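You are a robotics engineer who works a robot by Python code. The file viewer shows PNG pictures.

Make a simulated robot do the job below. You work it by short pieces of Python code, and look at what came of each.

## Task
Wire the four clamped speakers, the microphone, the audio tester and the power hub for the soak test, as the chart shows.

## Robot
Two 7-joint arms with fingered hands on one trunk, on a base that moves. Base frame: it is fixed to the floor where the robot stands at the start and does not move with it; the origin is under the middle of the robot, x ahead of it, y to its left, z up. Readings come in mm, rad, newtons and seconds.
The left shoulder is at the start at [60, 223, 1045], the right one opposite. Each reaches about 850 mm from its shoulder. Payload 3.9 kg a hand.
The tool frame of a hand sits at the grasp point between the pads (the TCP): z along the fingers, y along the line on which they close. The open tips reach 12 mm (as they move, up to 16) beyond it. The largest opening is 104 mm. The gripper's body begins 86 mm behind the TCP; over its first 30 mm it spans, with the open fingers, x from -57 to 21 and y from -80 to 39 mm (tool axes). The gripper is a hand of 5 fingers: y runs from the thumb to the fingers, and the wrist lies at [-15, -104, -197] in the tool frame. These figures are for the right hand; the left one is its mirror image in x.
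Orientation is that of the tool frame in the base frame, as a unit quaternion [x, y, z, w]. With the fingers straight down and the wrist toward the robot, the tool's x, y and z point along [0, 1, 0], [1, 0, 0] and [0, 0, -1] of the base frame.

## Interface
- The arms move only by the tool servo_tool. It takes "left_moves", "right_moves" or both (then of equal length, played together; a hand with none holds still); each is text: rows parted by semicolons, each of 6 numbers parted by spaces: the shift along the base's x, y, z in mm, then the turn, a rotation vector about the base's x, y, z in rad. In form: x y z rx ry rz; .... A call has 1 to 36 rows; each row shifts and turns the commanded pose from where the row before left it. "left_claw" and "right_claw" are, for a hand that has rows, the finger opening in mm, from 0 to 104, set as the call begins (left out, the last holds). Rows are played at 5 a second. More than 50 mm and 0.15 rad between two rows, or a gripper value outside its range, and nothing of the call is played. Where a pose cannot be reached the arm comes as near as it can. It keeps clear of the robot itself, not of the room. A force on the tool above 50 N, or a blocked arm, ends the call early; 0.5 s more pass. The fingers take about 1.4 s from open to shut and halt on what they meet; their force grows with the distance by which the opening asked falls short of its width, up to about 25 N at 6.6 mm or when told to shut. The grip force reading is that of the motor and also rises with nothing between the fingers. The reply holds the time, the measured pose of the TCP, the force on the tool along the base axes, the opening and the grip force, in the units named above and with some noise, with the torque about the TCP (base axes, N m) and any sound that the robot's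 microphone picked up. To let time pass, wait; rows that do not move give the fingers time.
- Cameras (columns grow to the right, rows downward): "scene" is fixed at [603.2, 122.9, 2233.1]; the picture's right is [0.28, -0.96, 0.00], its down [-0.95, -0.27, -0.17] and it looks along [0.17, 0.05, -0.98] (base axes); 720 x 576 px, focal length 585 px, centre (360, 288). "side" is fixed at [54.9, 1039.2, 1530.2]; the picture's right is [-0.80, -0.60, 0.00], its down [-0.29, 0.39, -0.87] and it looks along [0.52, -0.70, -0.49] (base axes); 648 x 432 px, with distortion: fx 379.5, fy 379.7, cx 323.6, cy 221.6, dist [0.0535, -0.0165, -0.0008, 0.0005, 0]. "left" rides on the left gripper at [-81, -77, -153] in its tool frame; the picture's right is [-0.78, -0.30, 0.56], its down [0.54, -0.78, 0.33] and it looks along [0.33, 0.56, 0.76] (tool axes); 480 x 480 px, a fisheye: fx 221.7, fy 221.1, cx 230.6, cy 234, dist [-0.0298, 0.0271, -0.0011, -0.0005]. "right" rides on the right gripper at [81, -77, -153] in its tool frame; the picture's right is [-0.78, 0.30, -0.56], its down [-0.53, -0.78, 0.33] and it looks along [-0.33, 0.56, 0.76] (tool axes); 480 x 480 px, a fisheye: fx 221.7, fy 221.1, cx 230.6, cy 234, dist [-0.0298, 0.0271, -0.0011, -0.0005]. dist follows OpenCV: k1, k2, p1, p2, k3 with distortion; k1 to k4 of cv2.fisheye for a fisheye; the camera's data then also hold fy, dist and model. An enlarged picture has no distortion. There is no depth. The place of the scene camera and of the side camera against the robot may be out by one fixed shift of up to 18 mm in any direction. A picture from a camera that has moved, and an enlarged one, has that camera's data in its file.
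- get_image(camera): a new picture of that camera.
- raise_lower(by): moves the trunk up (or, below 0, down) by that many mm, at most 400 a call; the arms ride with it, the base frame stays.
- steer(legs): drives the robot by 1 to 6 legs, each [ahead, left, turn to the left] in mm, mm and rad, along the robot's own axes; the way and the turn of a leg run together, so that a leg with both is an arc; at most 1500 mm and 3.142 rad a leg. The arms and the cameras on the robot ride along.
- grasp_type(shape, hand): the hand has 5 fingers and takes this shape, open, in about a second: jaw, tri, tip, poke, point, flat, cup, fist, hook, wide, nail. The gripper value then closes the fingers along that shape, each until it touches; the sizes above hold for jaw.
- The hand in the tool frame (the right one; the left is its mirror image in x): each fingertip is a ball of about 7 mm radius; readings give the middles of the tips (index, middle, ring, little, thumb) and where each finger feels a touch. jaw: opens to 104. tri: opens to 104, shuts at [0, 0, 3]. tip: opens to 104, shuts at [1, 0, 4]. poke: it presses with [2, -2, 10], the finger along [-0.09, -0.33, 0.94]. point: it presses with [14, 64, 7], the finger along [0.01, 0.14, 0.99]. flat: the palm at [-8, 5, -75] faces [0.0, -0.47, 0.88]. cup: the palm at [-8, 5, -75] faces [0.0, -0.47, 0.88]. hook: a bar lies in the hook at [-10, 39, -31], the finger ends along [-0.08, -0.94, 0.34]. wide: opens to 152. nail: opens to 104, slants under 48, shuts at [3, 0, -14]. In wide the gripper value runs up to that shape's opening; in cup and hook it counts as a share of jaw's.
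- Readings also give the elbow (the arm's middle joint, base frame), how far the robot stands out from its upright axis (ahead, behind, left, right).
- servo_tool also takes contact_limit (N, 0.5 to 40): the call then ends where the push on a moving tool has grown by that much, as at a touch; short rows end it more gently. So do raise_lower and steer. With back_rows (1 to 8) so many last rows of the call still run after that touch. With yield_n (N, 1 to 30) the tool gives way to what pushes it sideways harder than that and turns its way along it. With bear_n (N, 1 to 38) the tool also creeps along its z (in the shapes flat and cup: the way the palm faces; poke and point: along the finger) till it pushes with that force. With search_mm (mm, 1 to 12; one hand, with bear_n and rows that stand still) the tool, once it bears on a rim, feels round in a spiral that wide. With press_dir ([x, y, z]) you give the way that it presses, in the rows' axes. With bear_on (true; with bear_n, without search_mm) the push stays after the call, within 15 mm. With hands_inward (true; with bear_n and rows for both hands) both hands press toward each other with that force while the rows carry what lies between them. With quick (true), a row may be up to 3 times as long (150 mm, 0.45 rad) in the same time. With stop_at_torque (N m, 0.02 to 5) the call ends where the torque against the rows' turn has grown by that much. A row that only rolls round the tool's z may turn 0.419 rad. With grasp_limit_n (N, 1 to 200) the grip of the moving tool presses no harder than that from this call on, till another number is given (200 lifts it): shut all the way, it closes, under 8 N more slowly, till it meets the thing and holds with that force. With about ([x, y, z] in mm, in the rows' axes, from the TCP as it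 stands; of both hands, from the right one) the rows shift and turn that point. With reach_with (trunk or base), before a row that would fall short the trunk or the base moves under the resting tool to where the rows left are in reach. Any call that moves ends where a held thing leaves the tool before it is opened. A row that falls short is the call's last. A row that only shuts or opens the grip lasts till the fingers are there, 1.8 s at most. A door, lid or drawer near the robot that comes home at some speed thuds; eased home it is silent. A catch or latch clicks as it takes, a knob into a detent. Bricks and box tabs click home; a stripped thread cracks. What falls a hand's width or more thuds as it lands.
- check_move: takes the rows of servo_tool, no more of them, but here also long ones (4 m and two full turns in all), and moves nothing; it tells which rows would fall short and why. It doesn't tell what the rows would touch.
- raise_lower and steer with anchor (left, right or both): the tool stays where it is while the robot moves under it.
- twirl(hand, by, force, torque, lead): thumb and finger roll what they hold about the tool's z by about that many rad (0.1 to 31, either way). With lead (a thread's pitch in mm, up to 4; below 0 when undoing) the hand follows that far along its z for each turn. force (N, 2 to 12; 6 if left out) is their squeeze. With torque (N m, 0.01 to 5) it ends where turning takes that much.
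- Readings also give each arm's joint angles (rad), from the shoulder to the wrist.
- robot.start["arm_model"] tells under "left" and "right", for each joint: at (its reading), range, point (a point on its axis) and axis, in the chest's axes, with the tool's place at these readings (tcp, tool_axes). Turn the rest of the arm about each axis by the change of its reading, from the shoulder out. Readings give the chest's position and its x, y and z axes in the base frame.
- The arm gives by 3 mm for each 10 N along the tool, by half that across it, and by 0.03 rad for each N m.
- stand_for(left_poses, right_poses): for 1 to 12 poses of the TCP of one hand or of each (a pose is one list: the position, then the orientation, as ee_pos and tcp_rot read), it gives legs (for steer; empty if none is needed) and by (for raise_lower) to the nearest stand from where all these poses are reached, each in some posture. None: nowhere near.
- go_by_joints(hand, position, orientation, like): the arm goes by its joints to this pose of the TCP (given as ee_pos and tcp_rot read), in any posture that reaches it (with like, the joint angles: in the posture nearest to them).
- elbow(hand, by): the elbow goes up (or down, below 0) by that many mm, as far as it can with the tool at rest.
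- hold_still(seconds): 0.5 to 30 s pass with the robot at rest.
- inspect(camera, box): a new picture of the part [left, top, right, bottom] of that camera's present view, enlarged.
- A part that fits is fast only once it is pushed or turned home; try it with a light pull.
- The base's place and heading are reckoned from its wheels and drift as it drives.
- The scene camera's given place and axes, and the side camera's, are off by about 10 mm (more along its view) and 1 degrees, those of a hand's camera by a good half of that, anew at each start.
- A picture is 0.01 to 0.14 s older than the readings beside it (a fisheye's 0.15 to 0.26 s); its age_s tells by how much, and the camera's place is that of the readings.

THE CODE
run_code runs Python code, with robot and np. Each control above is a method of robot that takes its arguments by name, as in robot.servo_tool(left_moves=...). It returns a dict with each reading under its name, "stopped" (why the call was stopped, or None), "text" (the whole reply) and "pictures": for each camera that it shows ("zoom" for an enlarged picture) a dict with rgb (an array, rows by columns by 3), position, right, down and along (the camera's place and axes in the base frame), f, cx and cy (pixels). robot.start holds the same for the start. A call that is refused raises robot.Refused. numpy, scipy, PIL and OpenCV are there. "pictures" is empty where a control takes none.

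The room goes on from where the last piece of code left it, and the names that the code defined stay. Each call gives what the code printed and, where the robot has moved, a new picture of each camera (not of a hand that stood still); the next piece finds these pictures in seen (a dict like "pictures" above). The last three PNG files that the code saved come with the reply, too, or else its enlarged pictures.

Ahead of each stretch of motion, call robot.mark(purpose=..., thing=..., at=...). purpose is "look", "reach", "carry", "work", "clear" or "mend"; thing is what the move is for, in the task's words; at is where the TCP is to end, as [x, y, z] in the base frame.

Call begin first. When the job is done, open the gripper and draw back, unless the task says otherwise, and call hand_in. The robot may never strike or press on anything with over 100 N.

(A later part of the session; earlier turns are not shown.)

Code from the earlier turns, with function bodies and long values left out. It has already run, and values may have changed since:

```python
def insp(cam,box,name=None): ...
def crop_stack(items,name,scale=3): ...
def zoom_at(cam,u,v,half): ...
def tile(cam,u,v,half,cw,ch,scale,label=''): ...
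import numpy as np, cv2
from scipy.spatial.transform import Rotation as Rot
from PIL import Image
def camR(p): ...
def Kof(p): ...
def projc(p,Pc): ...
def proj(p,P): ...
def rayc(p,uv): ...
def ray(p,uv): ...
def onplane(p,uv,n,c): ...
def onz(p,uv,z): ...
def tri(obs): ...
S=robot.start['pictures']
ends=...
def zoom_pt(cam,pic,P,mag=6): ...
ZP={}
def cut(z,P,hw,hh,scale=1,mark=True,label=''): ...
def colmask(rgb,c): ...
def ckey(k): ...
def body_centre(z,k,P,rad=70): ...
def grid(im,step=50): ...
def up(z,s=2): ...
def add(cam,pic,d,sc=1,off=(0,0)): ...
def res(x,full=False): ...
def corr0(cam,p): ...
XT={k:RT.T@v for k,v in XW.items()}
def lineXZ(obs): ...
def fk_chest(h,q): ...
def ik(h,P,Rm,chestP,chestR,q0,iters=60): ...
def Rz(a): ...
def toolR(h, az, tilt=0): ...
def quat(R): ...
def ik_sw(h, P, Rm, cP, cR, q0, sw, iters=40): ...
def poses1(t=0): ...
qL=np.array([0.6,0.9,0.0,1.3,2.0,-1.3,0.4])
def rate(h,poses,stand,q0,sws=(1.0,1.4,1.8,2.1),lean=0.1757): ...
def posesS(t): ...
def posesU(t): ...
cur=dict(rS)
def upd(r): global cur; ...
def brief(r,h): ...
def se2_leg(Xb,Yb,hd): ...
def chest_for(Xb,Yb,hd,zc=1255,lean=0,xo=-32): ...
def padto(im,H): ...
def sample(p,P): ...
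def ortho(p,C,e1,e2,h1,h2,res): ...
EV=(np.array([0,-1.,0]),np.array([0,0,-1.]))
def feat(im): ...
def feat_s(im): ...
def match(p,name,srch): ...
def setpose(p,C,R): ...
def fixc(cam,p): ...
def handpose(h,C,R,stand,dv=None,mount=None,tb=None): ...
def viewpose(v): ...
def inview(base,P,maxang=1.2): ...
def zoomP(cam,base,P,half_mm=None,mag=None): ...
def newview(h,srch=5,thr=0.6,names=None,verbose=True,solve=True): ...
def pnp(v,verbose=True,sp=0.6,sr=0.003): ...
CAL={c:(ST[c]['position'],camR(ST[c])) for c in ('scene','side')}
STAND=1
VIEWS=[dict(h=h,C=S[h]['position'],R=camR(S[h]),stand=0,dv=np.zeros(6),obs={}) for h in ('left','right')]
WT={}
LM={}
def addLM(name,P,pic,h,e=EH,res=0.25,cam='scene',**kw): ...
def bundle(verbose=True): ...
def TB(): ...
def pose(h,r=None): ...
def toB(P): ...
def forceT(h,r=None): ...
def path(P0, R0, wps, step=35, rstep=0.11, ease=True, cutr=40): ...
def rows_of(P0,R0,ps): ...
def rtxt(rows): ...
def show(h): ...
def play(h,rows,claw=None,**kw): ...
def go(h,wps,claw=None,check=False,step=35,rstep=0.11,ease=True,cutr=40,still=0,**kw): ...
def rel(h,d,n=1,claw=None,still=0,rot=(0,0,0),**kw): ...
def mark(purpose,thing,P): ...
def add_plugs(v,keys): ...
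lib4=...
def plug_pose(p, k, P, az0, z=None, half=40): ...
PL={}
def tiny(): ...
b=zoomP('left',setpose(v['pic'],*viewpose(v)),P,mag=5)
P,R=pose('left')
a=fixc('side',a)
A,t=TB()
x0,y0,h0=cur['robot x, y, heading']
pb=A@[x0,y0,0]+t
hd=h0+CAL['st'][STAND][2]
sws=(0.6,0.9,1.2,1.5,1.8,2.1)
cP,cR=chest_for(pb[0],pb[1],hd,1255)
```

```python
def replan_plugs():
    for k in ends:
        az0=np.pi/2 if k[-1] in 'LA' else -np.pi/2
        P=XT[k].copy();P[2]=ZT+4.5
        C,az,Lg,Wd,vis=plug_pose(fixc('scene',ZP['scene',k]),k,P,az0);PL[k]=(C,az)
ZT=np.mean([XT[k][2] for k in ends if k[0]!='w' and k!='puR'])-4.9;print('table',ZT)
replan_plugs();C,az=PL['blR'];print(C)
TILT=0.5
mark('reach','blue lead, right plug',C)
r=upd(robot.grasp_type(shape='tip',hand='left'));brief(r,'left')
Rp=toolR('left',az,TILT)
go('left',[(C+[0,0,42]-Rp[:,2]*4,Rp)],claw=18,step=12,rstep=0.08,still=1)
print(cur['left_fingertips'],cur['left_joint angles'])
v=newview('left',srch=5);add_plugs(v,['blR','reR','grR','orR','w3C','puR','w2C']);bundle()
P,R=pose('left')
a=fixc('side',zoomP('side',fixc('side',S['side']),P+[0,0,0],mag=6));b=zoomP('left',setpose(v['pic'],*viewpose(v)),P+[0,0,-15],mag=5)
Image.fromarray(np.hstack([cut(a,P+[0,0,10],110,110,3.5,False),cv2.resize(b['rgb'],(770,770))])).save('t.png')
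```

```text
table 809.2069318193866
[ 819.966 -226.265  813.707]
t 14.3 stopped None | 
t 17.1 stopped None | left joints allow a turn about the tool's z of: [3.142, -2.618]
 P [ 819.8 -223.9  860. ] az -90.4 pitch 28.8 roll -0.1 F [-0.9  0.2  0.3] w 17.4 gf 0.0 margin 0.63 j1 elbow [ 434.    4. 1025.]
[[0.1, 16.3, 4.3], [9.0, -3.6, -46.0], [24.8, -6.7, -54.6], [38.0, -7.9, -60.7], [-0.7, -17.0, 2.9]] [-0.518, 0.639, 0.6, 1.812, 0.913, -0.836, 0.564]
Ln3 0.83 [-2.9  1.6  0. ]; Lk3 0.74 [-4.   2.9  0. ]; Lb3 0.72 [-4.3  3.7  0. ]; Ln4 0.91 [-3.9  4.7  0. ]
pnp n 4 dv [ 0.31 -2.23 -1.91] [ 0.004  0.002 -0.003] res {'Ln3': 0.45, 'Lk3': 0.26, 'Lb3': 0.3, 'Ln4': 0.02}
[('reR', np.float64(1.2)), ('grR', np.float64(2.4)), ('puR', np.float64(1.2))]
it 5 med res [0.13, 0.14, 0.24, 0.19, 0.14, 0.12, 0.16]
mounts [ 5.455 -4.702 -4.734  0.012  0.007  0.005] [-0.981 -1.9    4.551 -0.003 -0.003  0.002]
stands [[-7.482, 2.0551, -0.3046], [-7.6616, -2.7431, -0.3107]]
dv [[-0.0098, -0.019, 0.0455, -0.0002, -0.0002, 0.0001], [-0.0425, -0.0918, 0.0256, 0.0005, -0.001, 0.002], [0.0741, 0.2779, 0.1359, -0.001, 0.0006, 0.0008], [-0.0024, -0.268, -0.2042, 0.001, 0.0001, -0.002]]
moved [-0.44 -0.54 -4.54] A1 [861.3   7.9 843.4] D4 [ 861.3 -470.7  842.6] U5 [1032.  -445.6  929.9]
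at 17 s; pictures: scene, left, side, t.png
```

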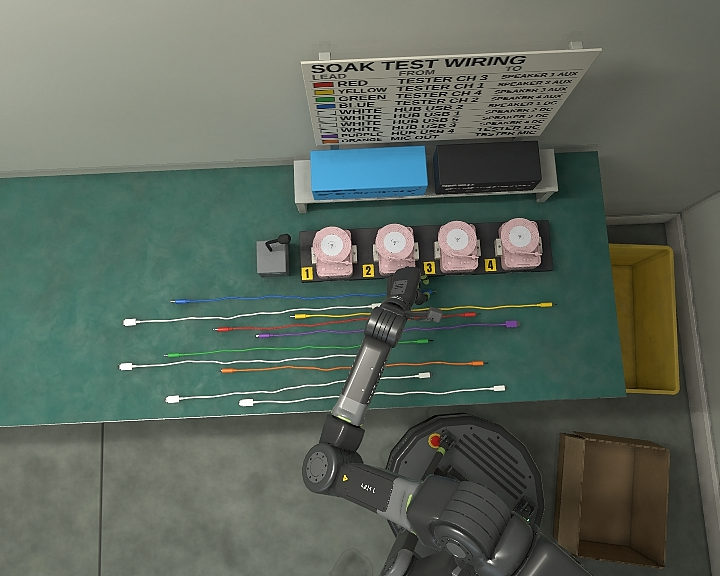

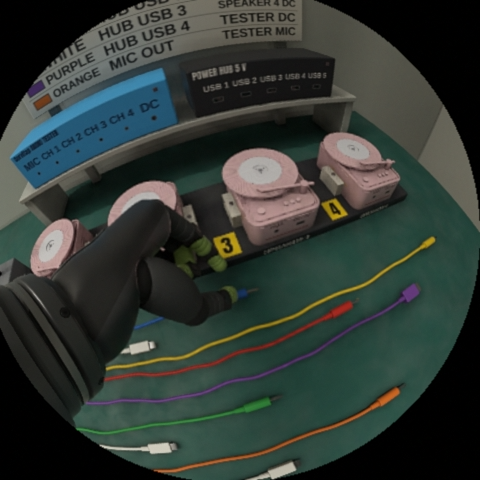

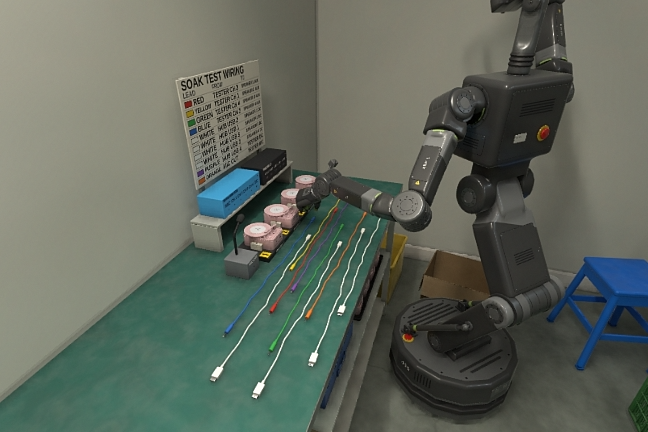

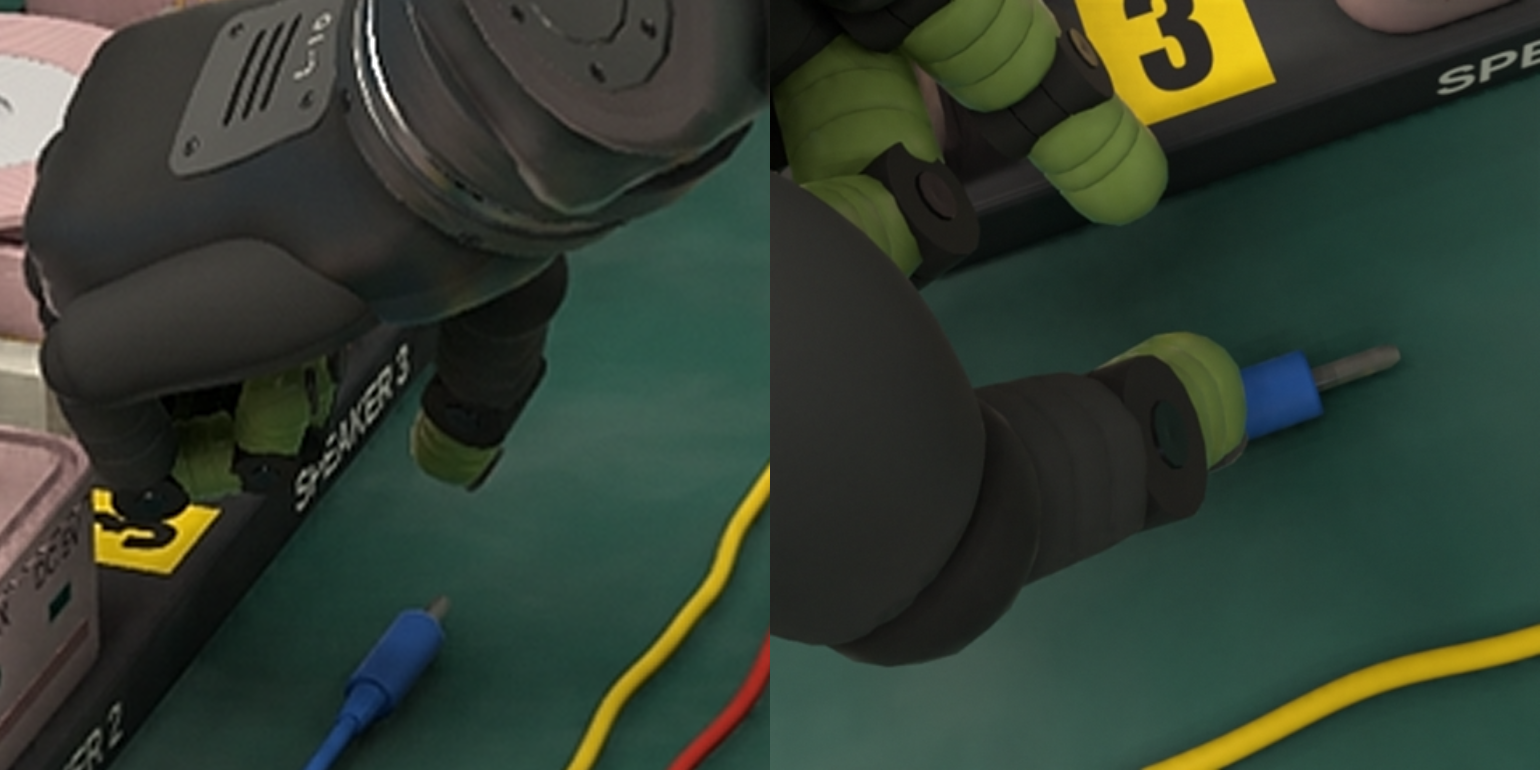

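```python
def tips(h,r=None):
    r=cur if r is None else r;P,R=pose(h,r);return np.array(r[h+'_fingertips'])@R.T+P
def draw_ball(im,z,X,rad,sc=1,col=(255,0,255)):
    d=X-z['position'];d/=np.linalg.norm(d);u=np.cross(d,[0.3,0.2,1]);u/=np.linalg.norm(u);w=np.cross(d,u)
    pts=proj(z,[X+rad*(np.cos(t)*u+np.sin(t)*w) for t in np.linspace(0,6.283,40)])*sc
    cv2.polylines(im,[(pts*8).astype(np.int32)],True,col,1,cv2.LINE_AA,3)
b=setpose(b,*viewpose(v));im=cv2.resize(b['rgb'],(960,960),interpolation=cv2.INTER_CUBIC)
im=np.clip(im.astype(float)*1.5,0,255).astype(np.uint8)
for X in tips('left'): draw_ball(im,b,X,7,2)
sc=fixc('scene',zoomP('scene',fixc('scene',S['scene']),pose('left')[0],mag=6))
im2=cv2.resize(sc['rgb'],None,fx=3,fy=3,interpolation=cv2.INTER_CUBIC)
for X in tips('left'): draw_ball(im2,sc,X,7,3)
Image.fromarray(np.hstack([im,im2[384:384+960,700:1500]])).save('t.png')
```

```text
at 17 s; pictures: t.png
```

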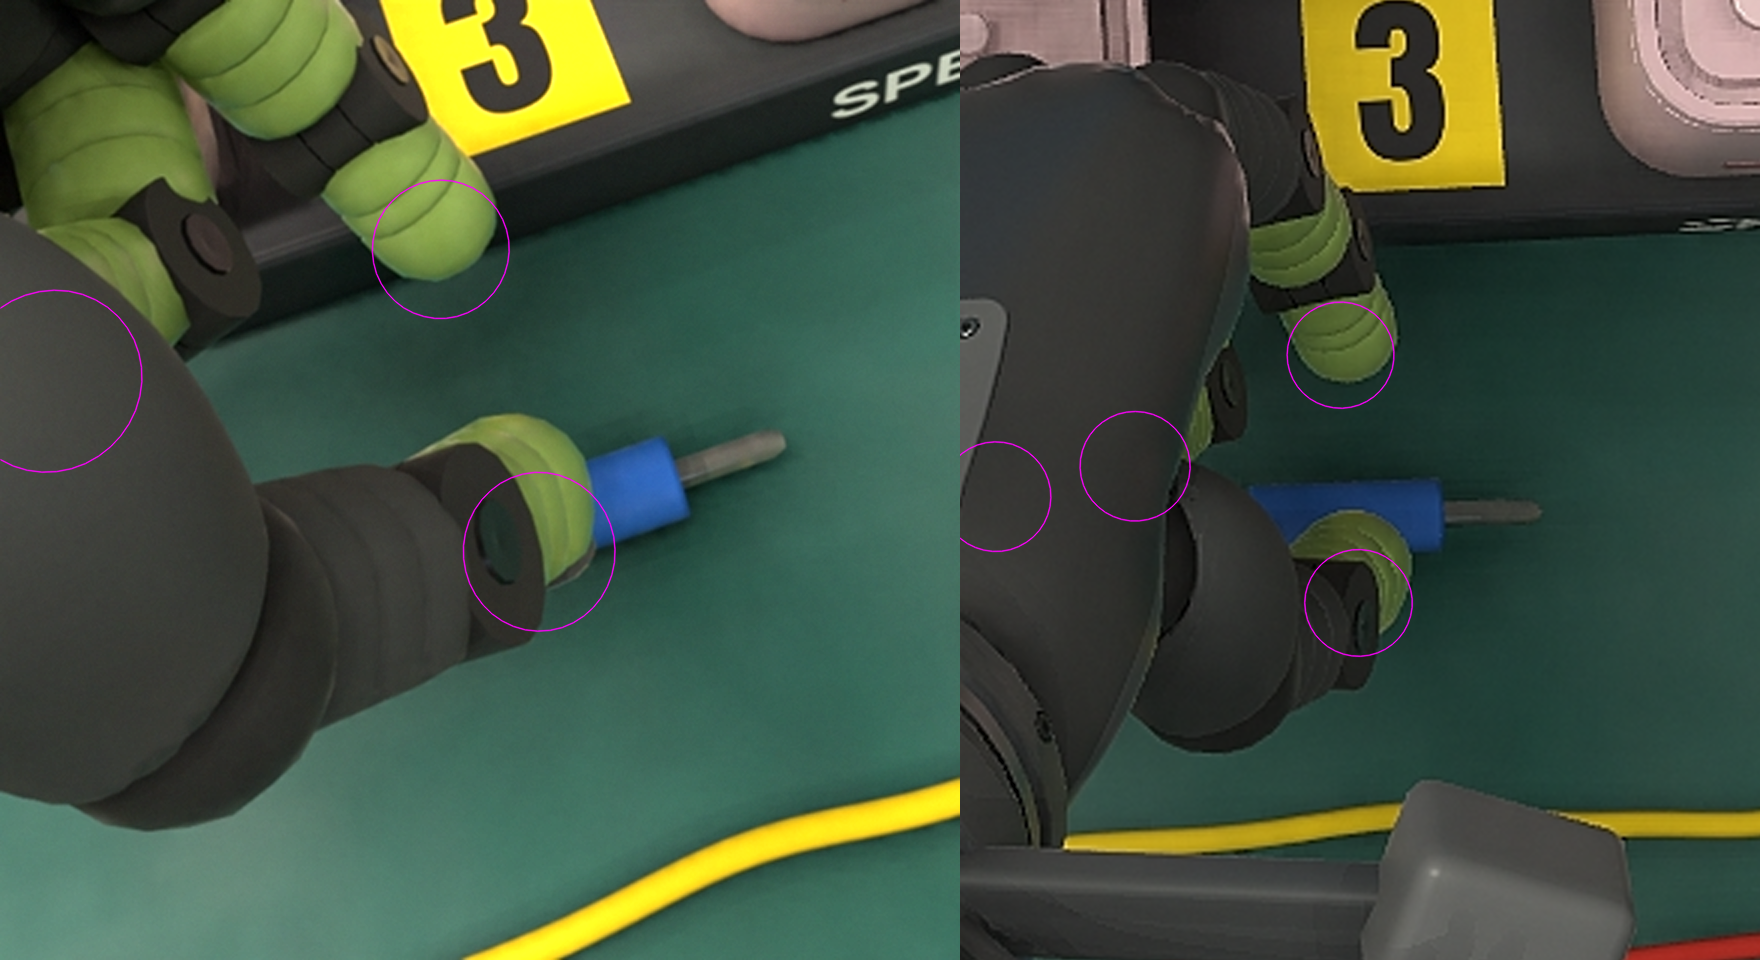

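```python
uvh=[np.array([436,222])/2,np.array([514,492])/2];uvs=[(np.array([1346,333])-[960,0]+[700,384])/3,(np.array([1354,568])-[960,0]+[700,384])/3]
for i,j in ((0,0),(1,4)): print(tri([(b,uvh[i]),(sc,uvs[i])]),tips('left')[j])
TOBS=[]
def add_tool_obs(v,z,uv,ptool,sig=0.5):
    h=v['h'];P=np.array(cur[h+'_ee_pos']);R=Rot.from_quat(cur[h+'_tcp_rot']).as_matrix()
    TOBS.append((h,v['R']@(P+R@np.array(ptool)-v['C']),rayc(z,uv)[0],sig))
ft=np.array(cur['left_fingertips'])
add_tool_obs(v,b,uvh[0],ft[0]+[0,-0.8,0],0.5);add_tool_obs(v,b,uvh[1],ft[4],0.7)
lib4=lib4.replace("return np.r_[e.ravel(),x[12:18]/s6,","tl=[np.cross(p-(x[12:15] if h=='left' else x[18:21]),Rot.from_rotvec(x[15:18] if h=='left' else x[21:24]).apply(d))/s for h,p,d,s in TOBS]\n        return np.r_[e.ravel(),np.ravel(tl),x[12:18]/s6,")
exec(lib4);bundle()
b=setpose(b,*viewpose(v));sc=fixc('scene',sc)
for i,j in ((0,0),(1,4)): print(tri([(b,uvh[i]),(sc,uvs[i])]),tips('left')[j])
ZT=np.mean([XT[k][2] for k in ends if k[0]!='w' and k!='puR'])-4.9;print('table',ZT);replan_plugs();print(PL['blR'])
tiny()
```

```text
(array([ 836.709, -222.736,  857.176]), [0.2258649552754055, 0.22586495527555675]) [ 834.101 -222.108  856.158]
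(array([ 804.744, -221.413,  863.186]), [0.25168682226006334, 0.2516868222600944]) [ 800.803 -222.081  857.82 ]
it 5 med res [0.15, 0.14, 0.23, 0.21, 0.19, 0.11, 0.19]
mounts [ 6.321 -1.645 -5.747  0.011  0.009  0.005] [-2.79  -0.194  3.175 -0.005 -0.004  0.   ]
stands [[-1.4695, 0.3578, -0.3047], [-3.5447, -2.5972, -0.3105]]
dv [[-0.0279, -0.0019, 0.0318, -0.0003, -0.0002, 0.0], [0.0694, -0.2988, 0.0255, 0.0025, 0.0002, 0.0013], [0.0168, 0.3044, 0.1844, -0.0012, 0.0001, 0.0013], [-0.1579, -0.2419, -0.2221, 0.0007, -0.0008, -0.002]]
moved [ 0.29  0.39 -0.42] A1 [861.5   7.8 843. ] D4 [ 861.6 -469.4  842.3] U5 [1032.  -444.3  929. ]
(array([ 837.136, -222.156,  856.689]), [0.20616435310666292, 0.2061643531066383]) [ 838.263 -221.786  856.158]
(array([ 805.281, -220.834,  862.714]), [0.2676145610832532, 0.26761456108316944]) [ 804.966 -221.766  857.82 ]
table 804.1603125657431
(array([ 819.758, -226.558,  808.66 ]), np.float64(-1.577473087924958))
at 17 s; pictures: t.png
```

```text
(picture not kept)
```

```python
PIN={'left':np.array([-0.3,-0.3,3.6]),'right':np.array([0.3,-0.3,3.6])}
def pinch(h): P,R=pose(h);return P+R@PIN[h]
def tcp_for(h,Q,R): return np.array(Q)-R@PIN[h]
C,az=PL['blR'];a=np.array([np.cos(az),np.sin(az),0])
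Rp=toolR('left',az,0.47);Q=C+a*1+[-6,0,0];Q[2]=ZT+7
go('left',[(tcp_for('left',Q+[0,0,12],Rp),Rp)],claw=26,step=12,contact_limit=4)
r=rel('left',[0,0,-20],n=10,contact_limit=2.5)
print(r['text']);print(pinch('left'),tips('left').round(1))
def views3(h,P,name='t.png',hw=34,side=True,scene=True,extra=None):
    v=newview(h,verbose=False,srch=3)
    zs=[setpose(zoomP(h,setpose(v['pic'],*viewpose(v)),P,half_mm=hw),*viewpose(v))]
    if scene: zs.append(fixc('scene',zoomP('scene',fixc('scene',S['scene']),P,mag=6)))
    if side: zs.append(fixc('side',zoomP('side',fixc('side',S['side']),P,mag=6)))
    ims=[]
    for z in zs:
        ppm=z['f']/((P-z['position'])@z['along']);s=300/(hw*ppm)
        ims.append(cut(z,P,300/s+1e-6,300/s+1e-6,s,False))
    Image.fromarray(np.hstack(ims)).save(name);return v,zs
v,zs=views3('left',pinch('left'));print(v['dv'],len(v['obs']))
```

```text
t 18.9 stopped None | left joints allow a turn about the tool's z of: [0.349, -2.618]
 P [ 813.5 -223.4  826.5] az -90.2 pitch 27.1 roll 0.2 F [ 0.3 -0.1  0. ] w 25.6 gf 0.1 margin 0.66 j1 elbow [ 431.   -5. 1014.]
t 21.1 stopped stopped in row 8 (left hand): the force on the tool changed by as much as was asked; the commanded pose now lies on the row's line, as far along as the tool got | left joints allow a turn about the tool's z of: [0.349, -1.745] ; stopped in row 8 (left hand): the force on the tool changed by as much as was asked; the commanded pose now lies on the row's line, as far along as the tool got
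 P [ 814.9 -224.5  812.5] az -90.2 pitch 26.9 roll 0.2 F [0.3 0.3 0.9] w 26.0 gf 0.1 margin 0.67 j1 elbow [ 430.  -11. 1012.]
time_s: 21.1
left_ee_pos: [847.1, 38.7, 812.5]
left_tcp_rot: [0.574, 0.785, -0.136, 0.189]
left_force: [0.2, 0.4, 0.9]
left_wrist_torque: [0.02, 0.0, 0.0]
left_gripper_width: 26.0
left_finger_force: 0.1
left_shape: tip
left_fingertips: [[0.2, 19.8, 3.2], [8.2, -4.0, -46.9], [24.8, -6.7, -54.6], [38.0, -7.9, -60.7], [0.5, -20.7, 2.6]]
left_joint angles: [-0.485, 0.583, 0.513, 1.74, 0.833, -0.754, 0.529]
left_elbow: [415.3, 124.8, 1011.7]
right_ee_pos: [620.4, -518.0, 1563.7]
right_tcp_rot: [0.842, 0.539, 0.0, 0.001]
right_force: [-0.4, -0.1, 0.5]
right_wrist_torque: [0.01, 0.0, -0.02]
right_gripper_width: 104.0
right_finger_force: 0.0
right_shape: jaw
right_fingertips: [[6.4, 58.3, 3.3], [-11.2, 59.0, 4.1], [-27.5, 58.9, 0.2], [-42.8, 56.9, -18.6], [0.0, -59.0, 2.5]]
right_joint angles: [2.602, 0.262, -1.374, 1.002, -1.396, 2.011, -2.325]
right_elbow: [370.7, -627.8, 1535.0]
left joints allow a turn about the tool's z of: [0.349, -1.745]
trunk travel left (down, up): [-369.0, 22.0]
robot x, y, heading: [333.2, -291.0, -0.436]
stands out: [433.0, 320.0, 599.0, 361.0]
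chest position: [304.8, -275.8, 1255.4]
chest axes: [[0.908, -0.419, -0.0019], [0.419, 0.908, -0.0015], [0.0023, 0.0006, 1.0]]
stopped in row 8 (left hand): the force on the tool changed by as much as was asked; the commanded pose now lies on the row's line, as far along as the tool got
[ 814.586 -226.44   809.425] [[ 834.7 -225.8  809.6]
 [ 810.8 -196.   850.6]
 [ 808.1 -177.7  849.9]
 [ 806.9 -163.2  849.4]
 [ 794.2 -225.2  809.9]]
[ 0.272 -0.5    0.316  0.002  0.004  0.004] 1
at 21 s; pictures: scene, left, side, t.png
```

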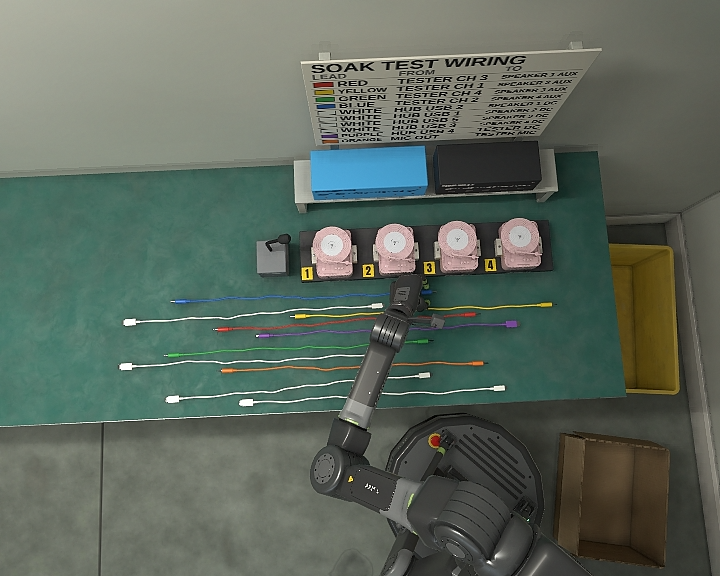

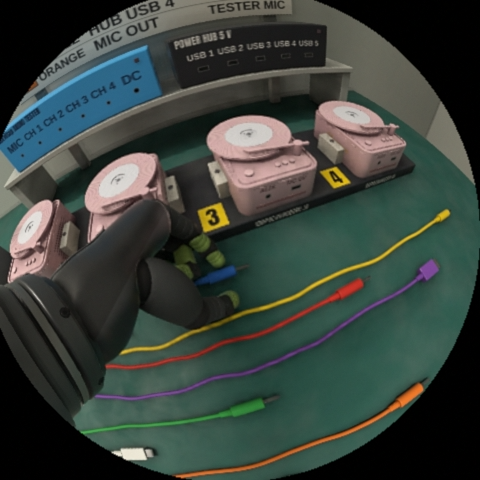

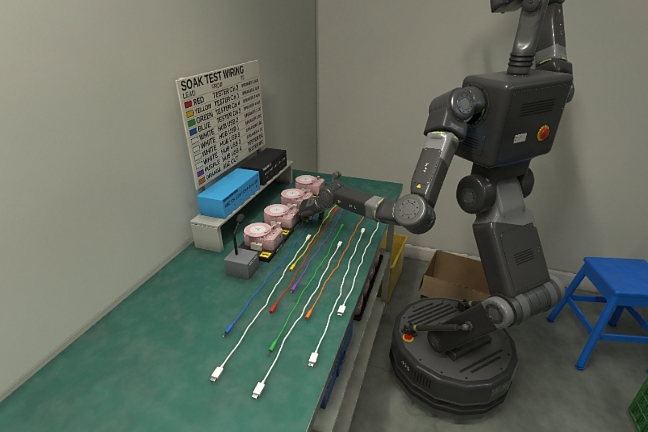

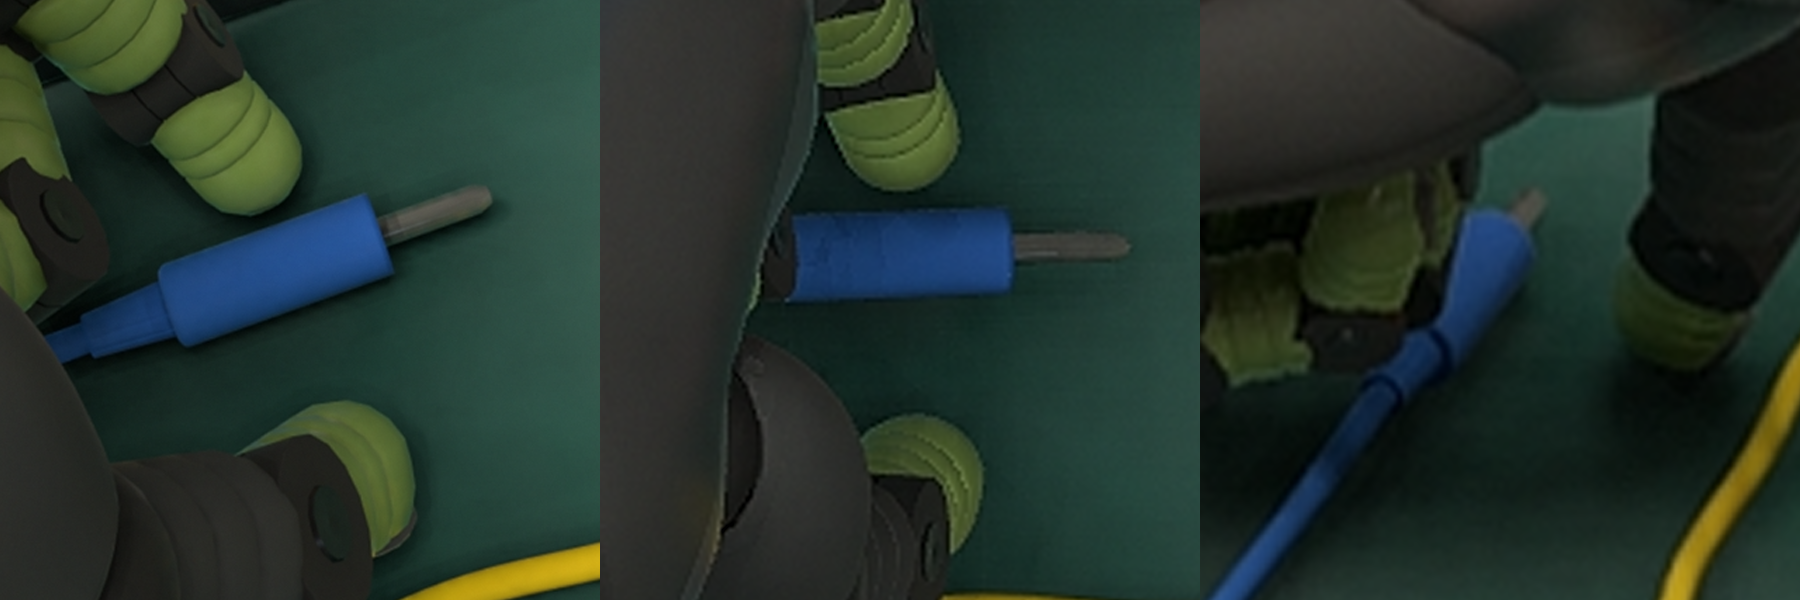

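```python
r=play('left',[np.zeros(6)],claw=0,grasp_limit_n=20);print(r['text'].split('right_ee')[0][-420:])
mark('carry','blue lead to SPEAKER 4 AUX',XT['A4']+[-15,0,0])
r=go('left',[(pose('left')[0]+[-12,-6,32],None)],step=10,still=1);print(r['text'].split('right_ee')[0][-420:])
v,zs=views3('left',pinch('left'));print(v['dv'],len(v['obs']))
```

```text
t 23.4 stopped None | left joints allow a turn about the tool's z of: [0.349, -1.745]
 P [ 814.  -223.9  814.2] az -90.2 pitch 27.0 roll 0.3 F [-0.1  0.7  1.7] w 7.3 gf 4.8 margin 0.67 j1 elbow [ 430.  -11. 1012.]
t_mean force: [-0.17, -0.06, 0.43]
left_wrist_torque: [0.04, -0.01, -0.02]
left_gripper_width: 7.3
left_finger_force: 4.8
left_shape: tip
left_fingertips: [[-1.1, 11.0, 4.2], [8.1, -2.6, -53.5], [24.9, -6.7, -61.7], [35.0, -7.7, -66.0], [-1.0, -5.4, 2.2]]
left_touch: [[-0.4, 7.4, 5.9], -, -, -, [1.4, -1.1, 5.8]]
left_joint angles: [-0.485, 0.583, 0.515, 1.742, 0.833, -0.754, 0.529]
left_elbow: [415.3, 124.8, 1011.7]

t 24.6 stopped stopped in row 4 (left hand): the held thing left the tool; the commanded pose is now the measured one | left joints allow a turn about the tool's z of: [0.349, -2.618] ; stopped in row 4 (left hand): the held thing left the tool; the commanded pose is now the measured one
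 P [ 811.5 -226.4  822.3] az -90.2 pitch 27.0 roll 0.3 F [ 0.1 -0.   0.2] w 0.2 gf 7.5 margin 0.66 j1 elbow [ 430.   -8. 1014.]
os: [844.4, 35.9, 822.3]
left_tcp_rot: [0.574, 0.785, -0.136, 0.19]
left_force: [0.1, 0.0, 0.2]
left_wrist_torque: [-0.02, -0.01, 0.0]
left_gripper_width: 0.2
left_finger_force: 7.5
left_shape: tip
left_fingertips: [[-1.6, 8.0, 3.7], [8.4, -3.6, -47.4], [24.2, -6.5, -56.1], [35.9, -8.2, -62.8], [0.2, -5.5, 2.9]]
left_joint angles: [-0.496, 0.579, 0.529, 1.782, 0.819, -0.784, 0.555]
left_elbow: [414.4, 127.3, 1013.5]

[ 0.598 -0.801 -0.005  0.006  0.004  0.   ] 1
at 25 s; pictures: scene, left, side, t.png
```

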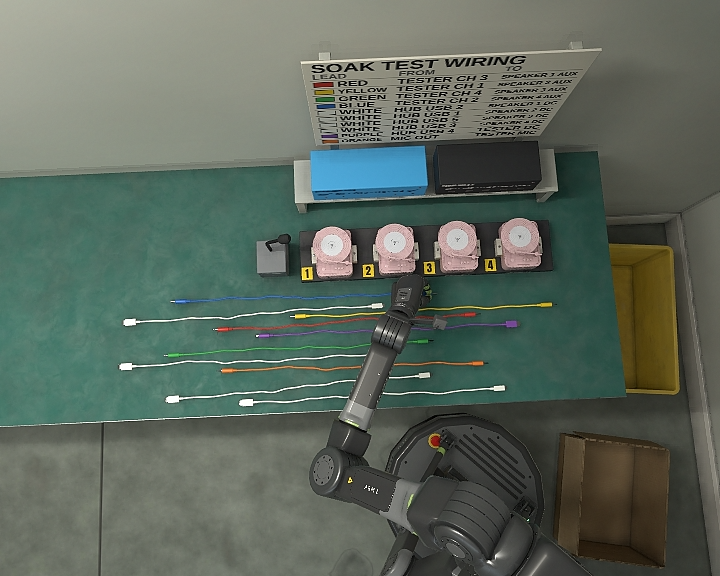

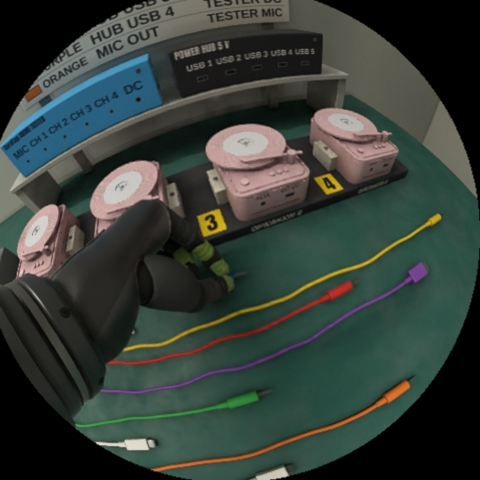

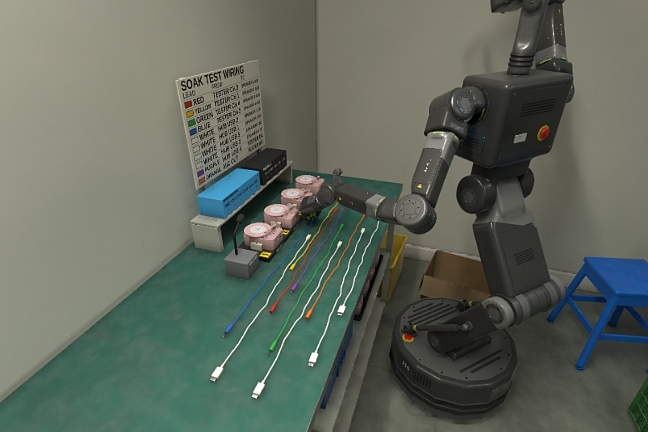

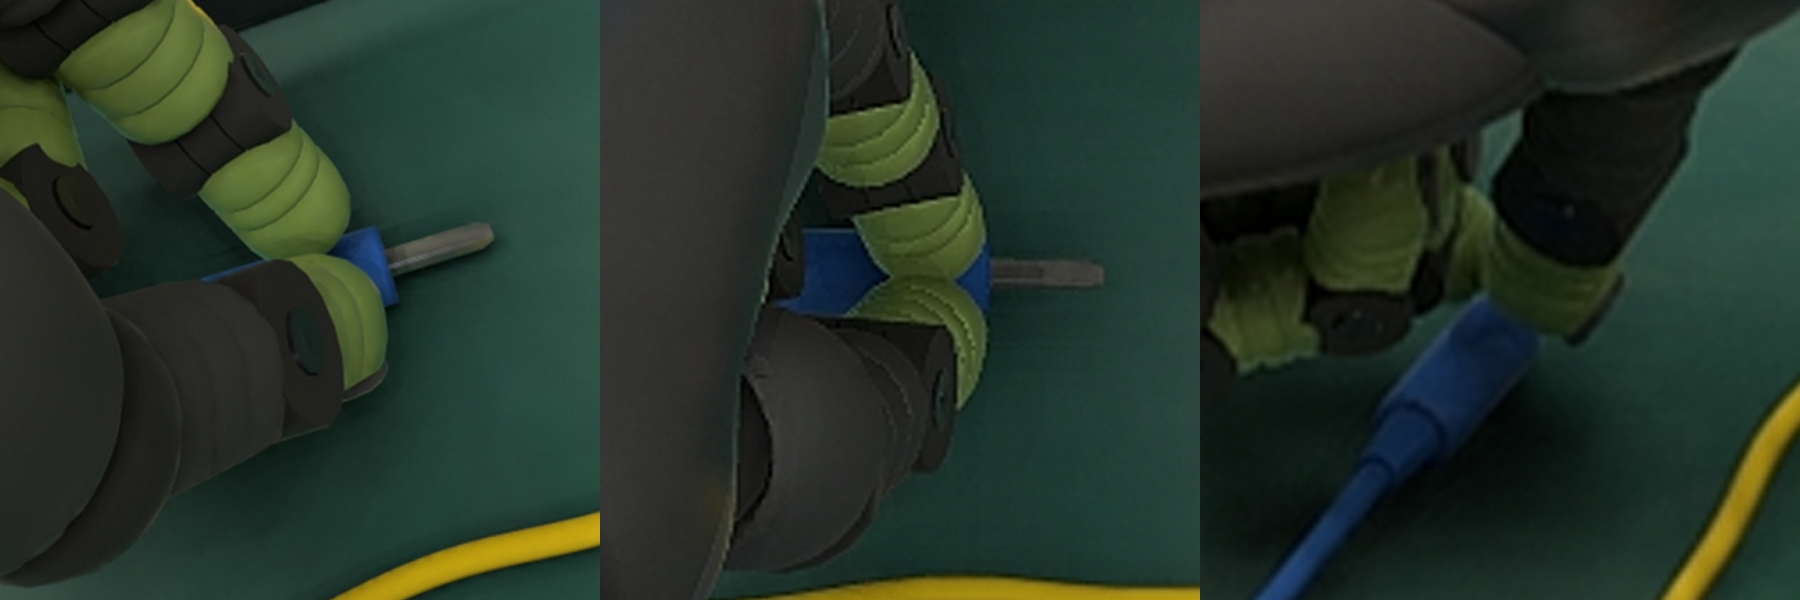

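```python
def overlay(zs,P,draw,hw=26,size=600,gain=1.6,name='t.png'):
    ims=[]
    for z in zs:
        ppm=z['f']/((P-z['position'])@z['along']);s=size/2/(hw*ppm);u,v_=proj(z,P)[0]
        q=dict(z);q['f']=z['f']*s;q['cx']=(z['cx']-u)*s+size/2;q['cy']=(z['cy']-v_)*s+size/2
        if 'fy' in q: q['fy']=z['fy']*s
        Mx=np.array([[s,0,(0.5-u)*s+size/2-0.5],[0,s,(0.5-v_)*s+size/2-0.5]])
        im=cv2.warpAffine(z['rgb'],Mx,(size,size),flags=cv2.INTER_CUBIC);q['rgb']=im.copy()
        im=np.clip(im.astype(float)*gain,0,255).astype(np.uint8)
        if draw: draw(im,q)
        ims.append((im,q))
    Image.fromarray(np.hstack([i for i,_ in ims])).save(name);return [q for _,q in ims]
def dr(im,q):
    for X in tips('left')[[0,4]]: draw_ball(im,q,X,7)
qs=overlay(zs,pinch('left')+[0,0,-3],dr,gain=2.2)
print(tips('left')[[0,4]]);print(v['obs'].keys())
```

```text
[[ 819.46  -229.5    819.768]
 [ 805.963 -227.516  819.6  ]]
dict_keys(['Ln3'])
at 25 s; pictures: t.png
```

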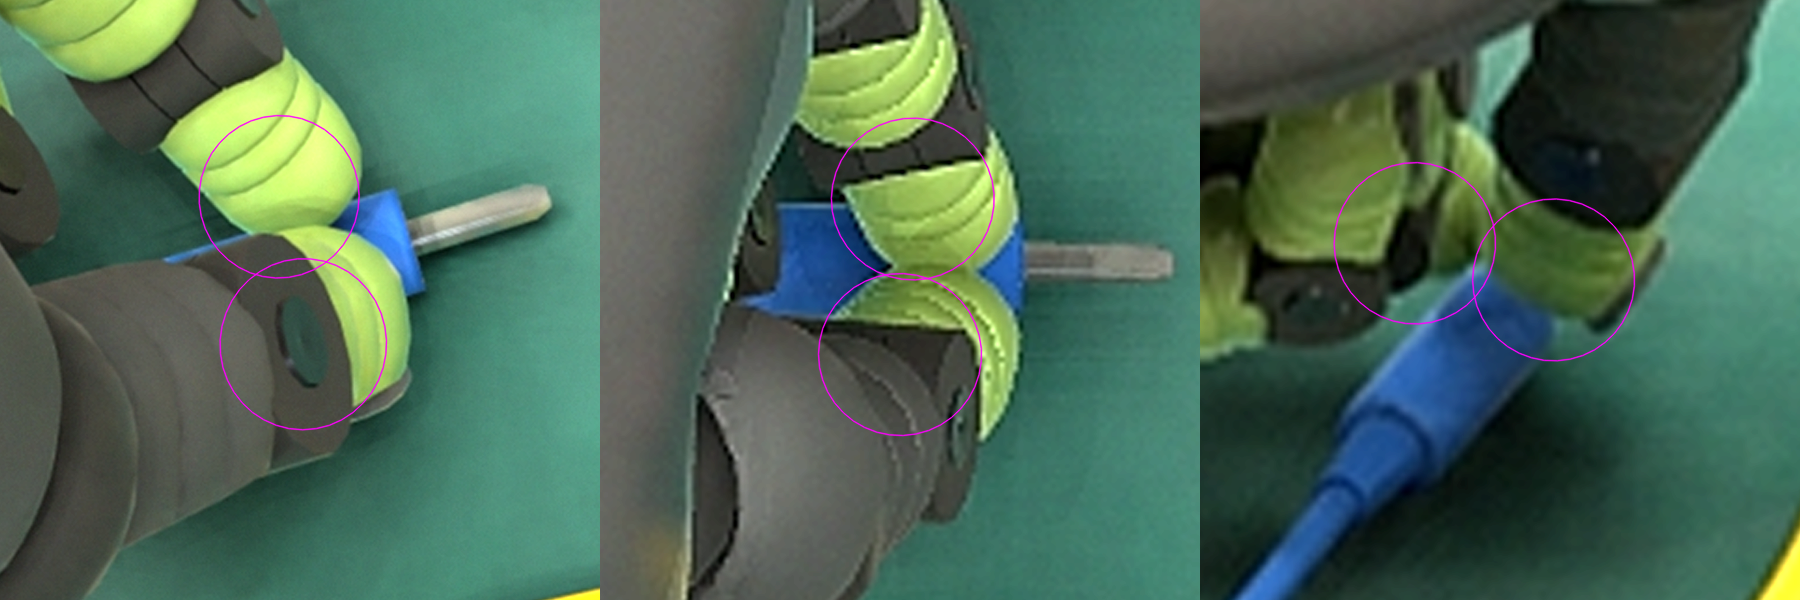

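```python
base=setpose(v['pic'],*viewpose(v));FZ={}
tl=[]
for k in ['A3','D3','A4','D4','MIC','CH1','CH2','CH3','CH4','TDC','U1','U2','U3','U4','U5']:
    z=setpose(zoomP('left',base,XT[k],mag=6),*viewpose(v));FZ[k]=z
    im,_=ortho(z,XT[k]+[0,0,6],*EV,18,18,0.15);im=np.clip(im.astype(float)*1.5,0,255).astype(np.uint8)
    cv2.drawMarker(im,(120,160),(255,0,255),cv2.MARKER_CROSS,10,1);cv2.putText(im,k,(3,14),0,0.5,(255,255,0),1);tl.append(im)
Image.fromarray(np.vstack([np.hstack(tl[i:i+5]) for i in (0,5,10)])).save('t.png')
```

```text
at 25 s; pictures: t.png
```

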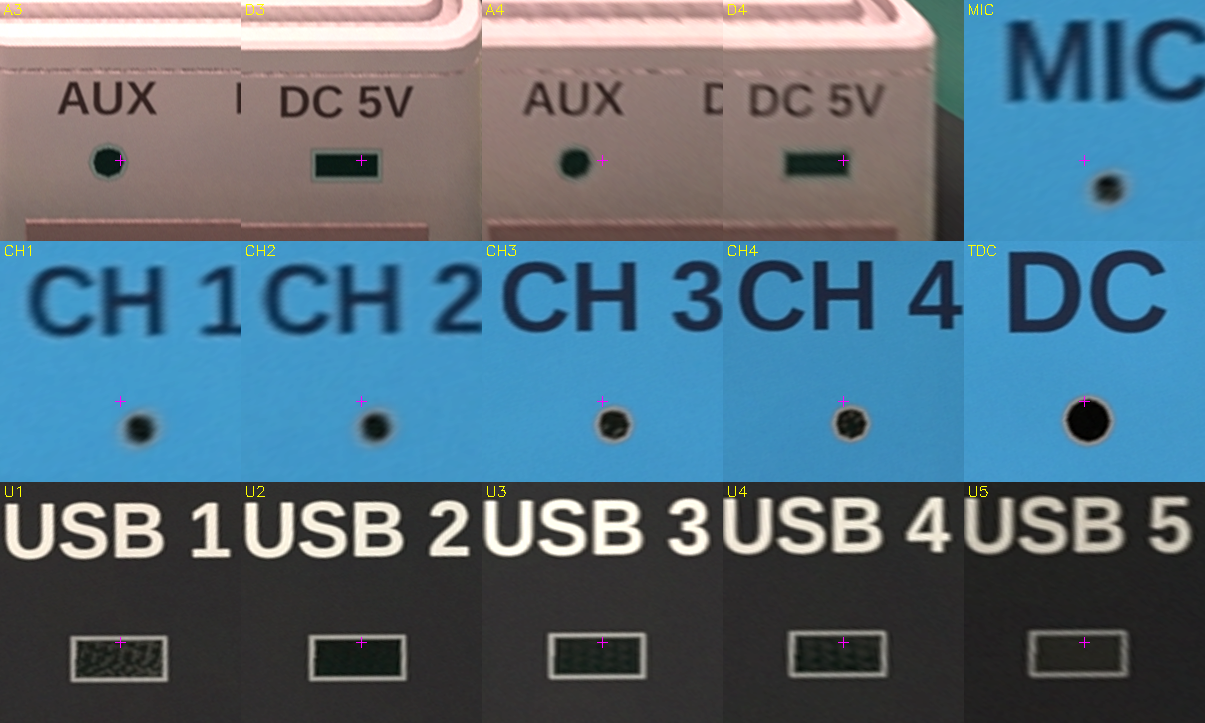

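```python
def socket_centre(z,k,guess=None):
    P=XT[k] if guess is None else guess;res=0.1;hh=(12,8) if k[0] in 'UD' else (8,8)
    im,_=ortho(z,P,*EV,*hh,res);g=cv2.GaussianBlur(cv2.cvtColor(im,cv2.COLOR_RGB2GRAY).astype(np.float32),(0,0),1.0)
    if k[0]=='U':
        T=np.zeros((85,161),np.float32);T[9:76,9:152]=1;T[13:72,13:148]=0;g=g
    elif k[0]=='D': T=np.ones((51,111),np.float32);T[8:43,9:102]=0
    else:
        r_=29 if k=='TDC' else 20;T=np.ones((2*r_+13,2*r_+13),np.float32);cv2.circle(T,(r_+6,r_+6),r_,0,-1)
    T=cv2.GaussianBlur(T,(0,0),2)
    c=cv2.matchTemplate(g,T,cv2.TM_CCOEFF_NORMED);j,i=np.unravel_index(c.argmax(),c.shape)
    Q=P+EV[0]*(i-(c.shape[1]-1)/2)*res+EV[1]*(j-(c.shape[0]-1)/2)*res
    return Q,float(c.max())
VS=v;SC={}
for k,z in FZ.items():
    Q,s=socket_centre(z,k,XT[k]+([0,0,-3] if k[0] in 'UCMT' else [0,0,0]));SC[k]=proj(z,Q)[0];print(k,(Q-XT[k]).round(1),round(s,2),end='; ')
    VS['obs'][k]=rayc(z,SC[k])[0];WT[k]=0.3
print()
for n in LM:
    if inview(base,XT[n]) and n[-1] in '34':
        z=setpose(zoomP('left',base,XT[n],half_mm=max(LM[n]['h'])*1.3+6),*viewpose(v));m=match(z,n,7)
        print(n,None if m is None else (round(m[1],2),m[2].round(1)),end='; ')
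        if m is not None and m[1]>0.7: VS['obs'][n]=rayc(z,m[0])[0]
VIEWS[:]=[w for w in VIEWS if len(w['obs'])>3]
for w in VIEWS[-1:]: w['obs'].pop('blR',None)
TOBS[:]=[(h,p,d,1.2) for h,p,d,s in TOBS]
print();bundle();print(np.array([w['dv'] for w in VIEWS]).round(4))
ZT=np.mean([XT[k][2] for k in ends if k[0]!='w' and k!='puR'])-4.9;print('table',ZT)
zs=[setpose(zs[0],*viewpose(v)),fixc('scene',zs[1]),fixc('side',zs[2])]
qs=overlay(zs,pinch('left')+[0,0,-3],dr,gain=2.2)
```

```text
A3 [ 0.   1.8 -0.3] 0.96; D3 [ 0.   2.2 -0.8] 0.99; A4 [ 0.   4.1 -0.4] 0.96; D4 [ 0.   4.  -0.6] 0.98; MIC [ 0.  -3.6 -4.2] 0.95; CH1 [ 0.  -3.  -4.2] 0.97; CH2 [ 0.  -2.2 -3.9] 0.97; CH3 [ 0.  -1.7 -3.5] 0.97; CH4 [ 0.  -1.1 -3.3] 0.96; TDC [ 0.  -0.6 -2.9] 0.96; U1 [ 0.   0.2 -2.5] 0.95; U2 [ 0.   0.6 -2.3] 0.95; U3 [ 0.   0.8 -2. ] 0.94; U4 [ 0.   0.9 -1.7] 0.93; U5 [ 0.   0.9 -1.7] 0.93; 
Ln3 (0.89, array([-0.1,  0.1,  0. ])); Ld3 (0.85, array([-2.7,  1.8,  0. ])); Lk3 (0.61, array([-1.4,  1.7,  0. ])); Lb3 (0.59, array([-1.4,  2.6,  0. ])); Ln4 (0.93, array([-0.1,  3.1,  0. ])); Ld4 (0.92, array([-2.2,  4.6,  0. ])); Lk4 (0.48, array([-1. ,  4.5,  0. ])); Lb4 (0.59, array([-1.2,  5. ,  0. ])); 
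it 5 med res [0.16, 0.17, 0.24, 0.25, 0.19, 0.24, 0.17, 0.19]
mounts [ 8.408 -2.569 -6.423  0.014  0.005  0.009] [-1.758  2.087  3.975 -0.004 -0.002  0.005]
stands [[-7.8172, 0.0277, -0.3002], [-8.7508, -8.9331, -0.3043]]
dv [[0.1219, -0.3376, -0.0808, 0.0027, 0.002, 0.0023], [0.1099, 0.2216, 1.0813, -0.002, -0.001, 0.001], [-0.5467, 0.0884, 0.3401, -0.0011, -0.0042, -0.0013], [0.5377, -0.4293, -1.3908, 0.0026, 0.0027, 0.0]]
moved [-1.09 -1.01 -2.91] A1 [860.3   7.8 839.8] D4 [ 861.  -472.7  838.9] U5 [1032.  -447.3  927.1]
[[ 0.05   0.041  0.083  0.001  0.002 -0.002]
 [-0.018  0.021  0.04  -0.    -0.     0.   ]
 [ 0.122 -0.338 -0.081  0.003  0.002  0.002]
 [ 0.11   0.222  1.081 -0.002 -0.001  0.001]
 [-0.547  0.088  0.34  -0.001 -0.004 -0.001]
 [ 0.538 -0.429 -1.391  0.003  0.003  0.   ]]
table 800.468898541835
at 25 s; pictures: t.png
```

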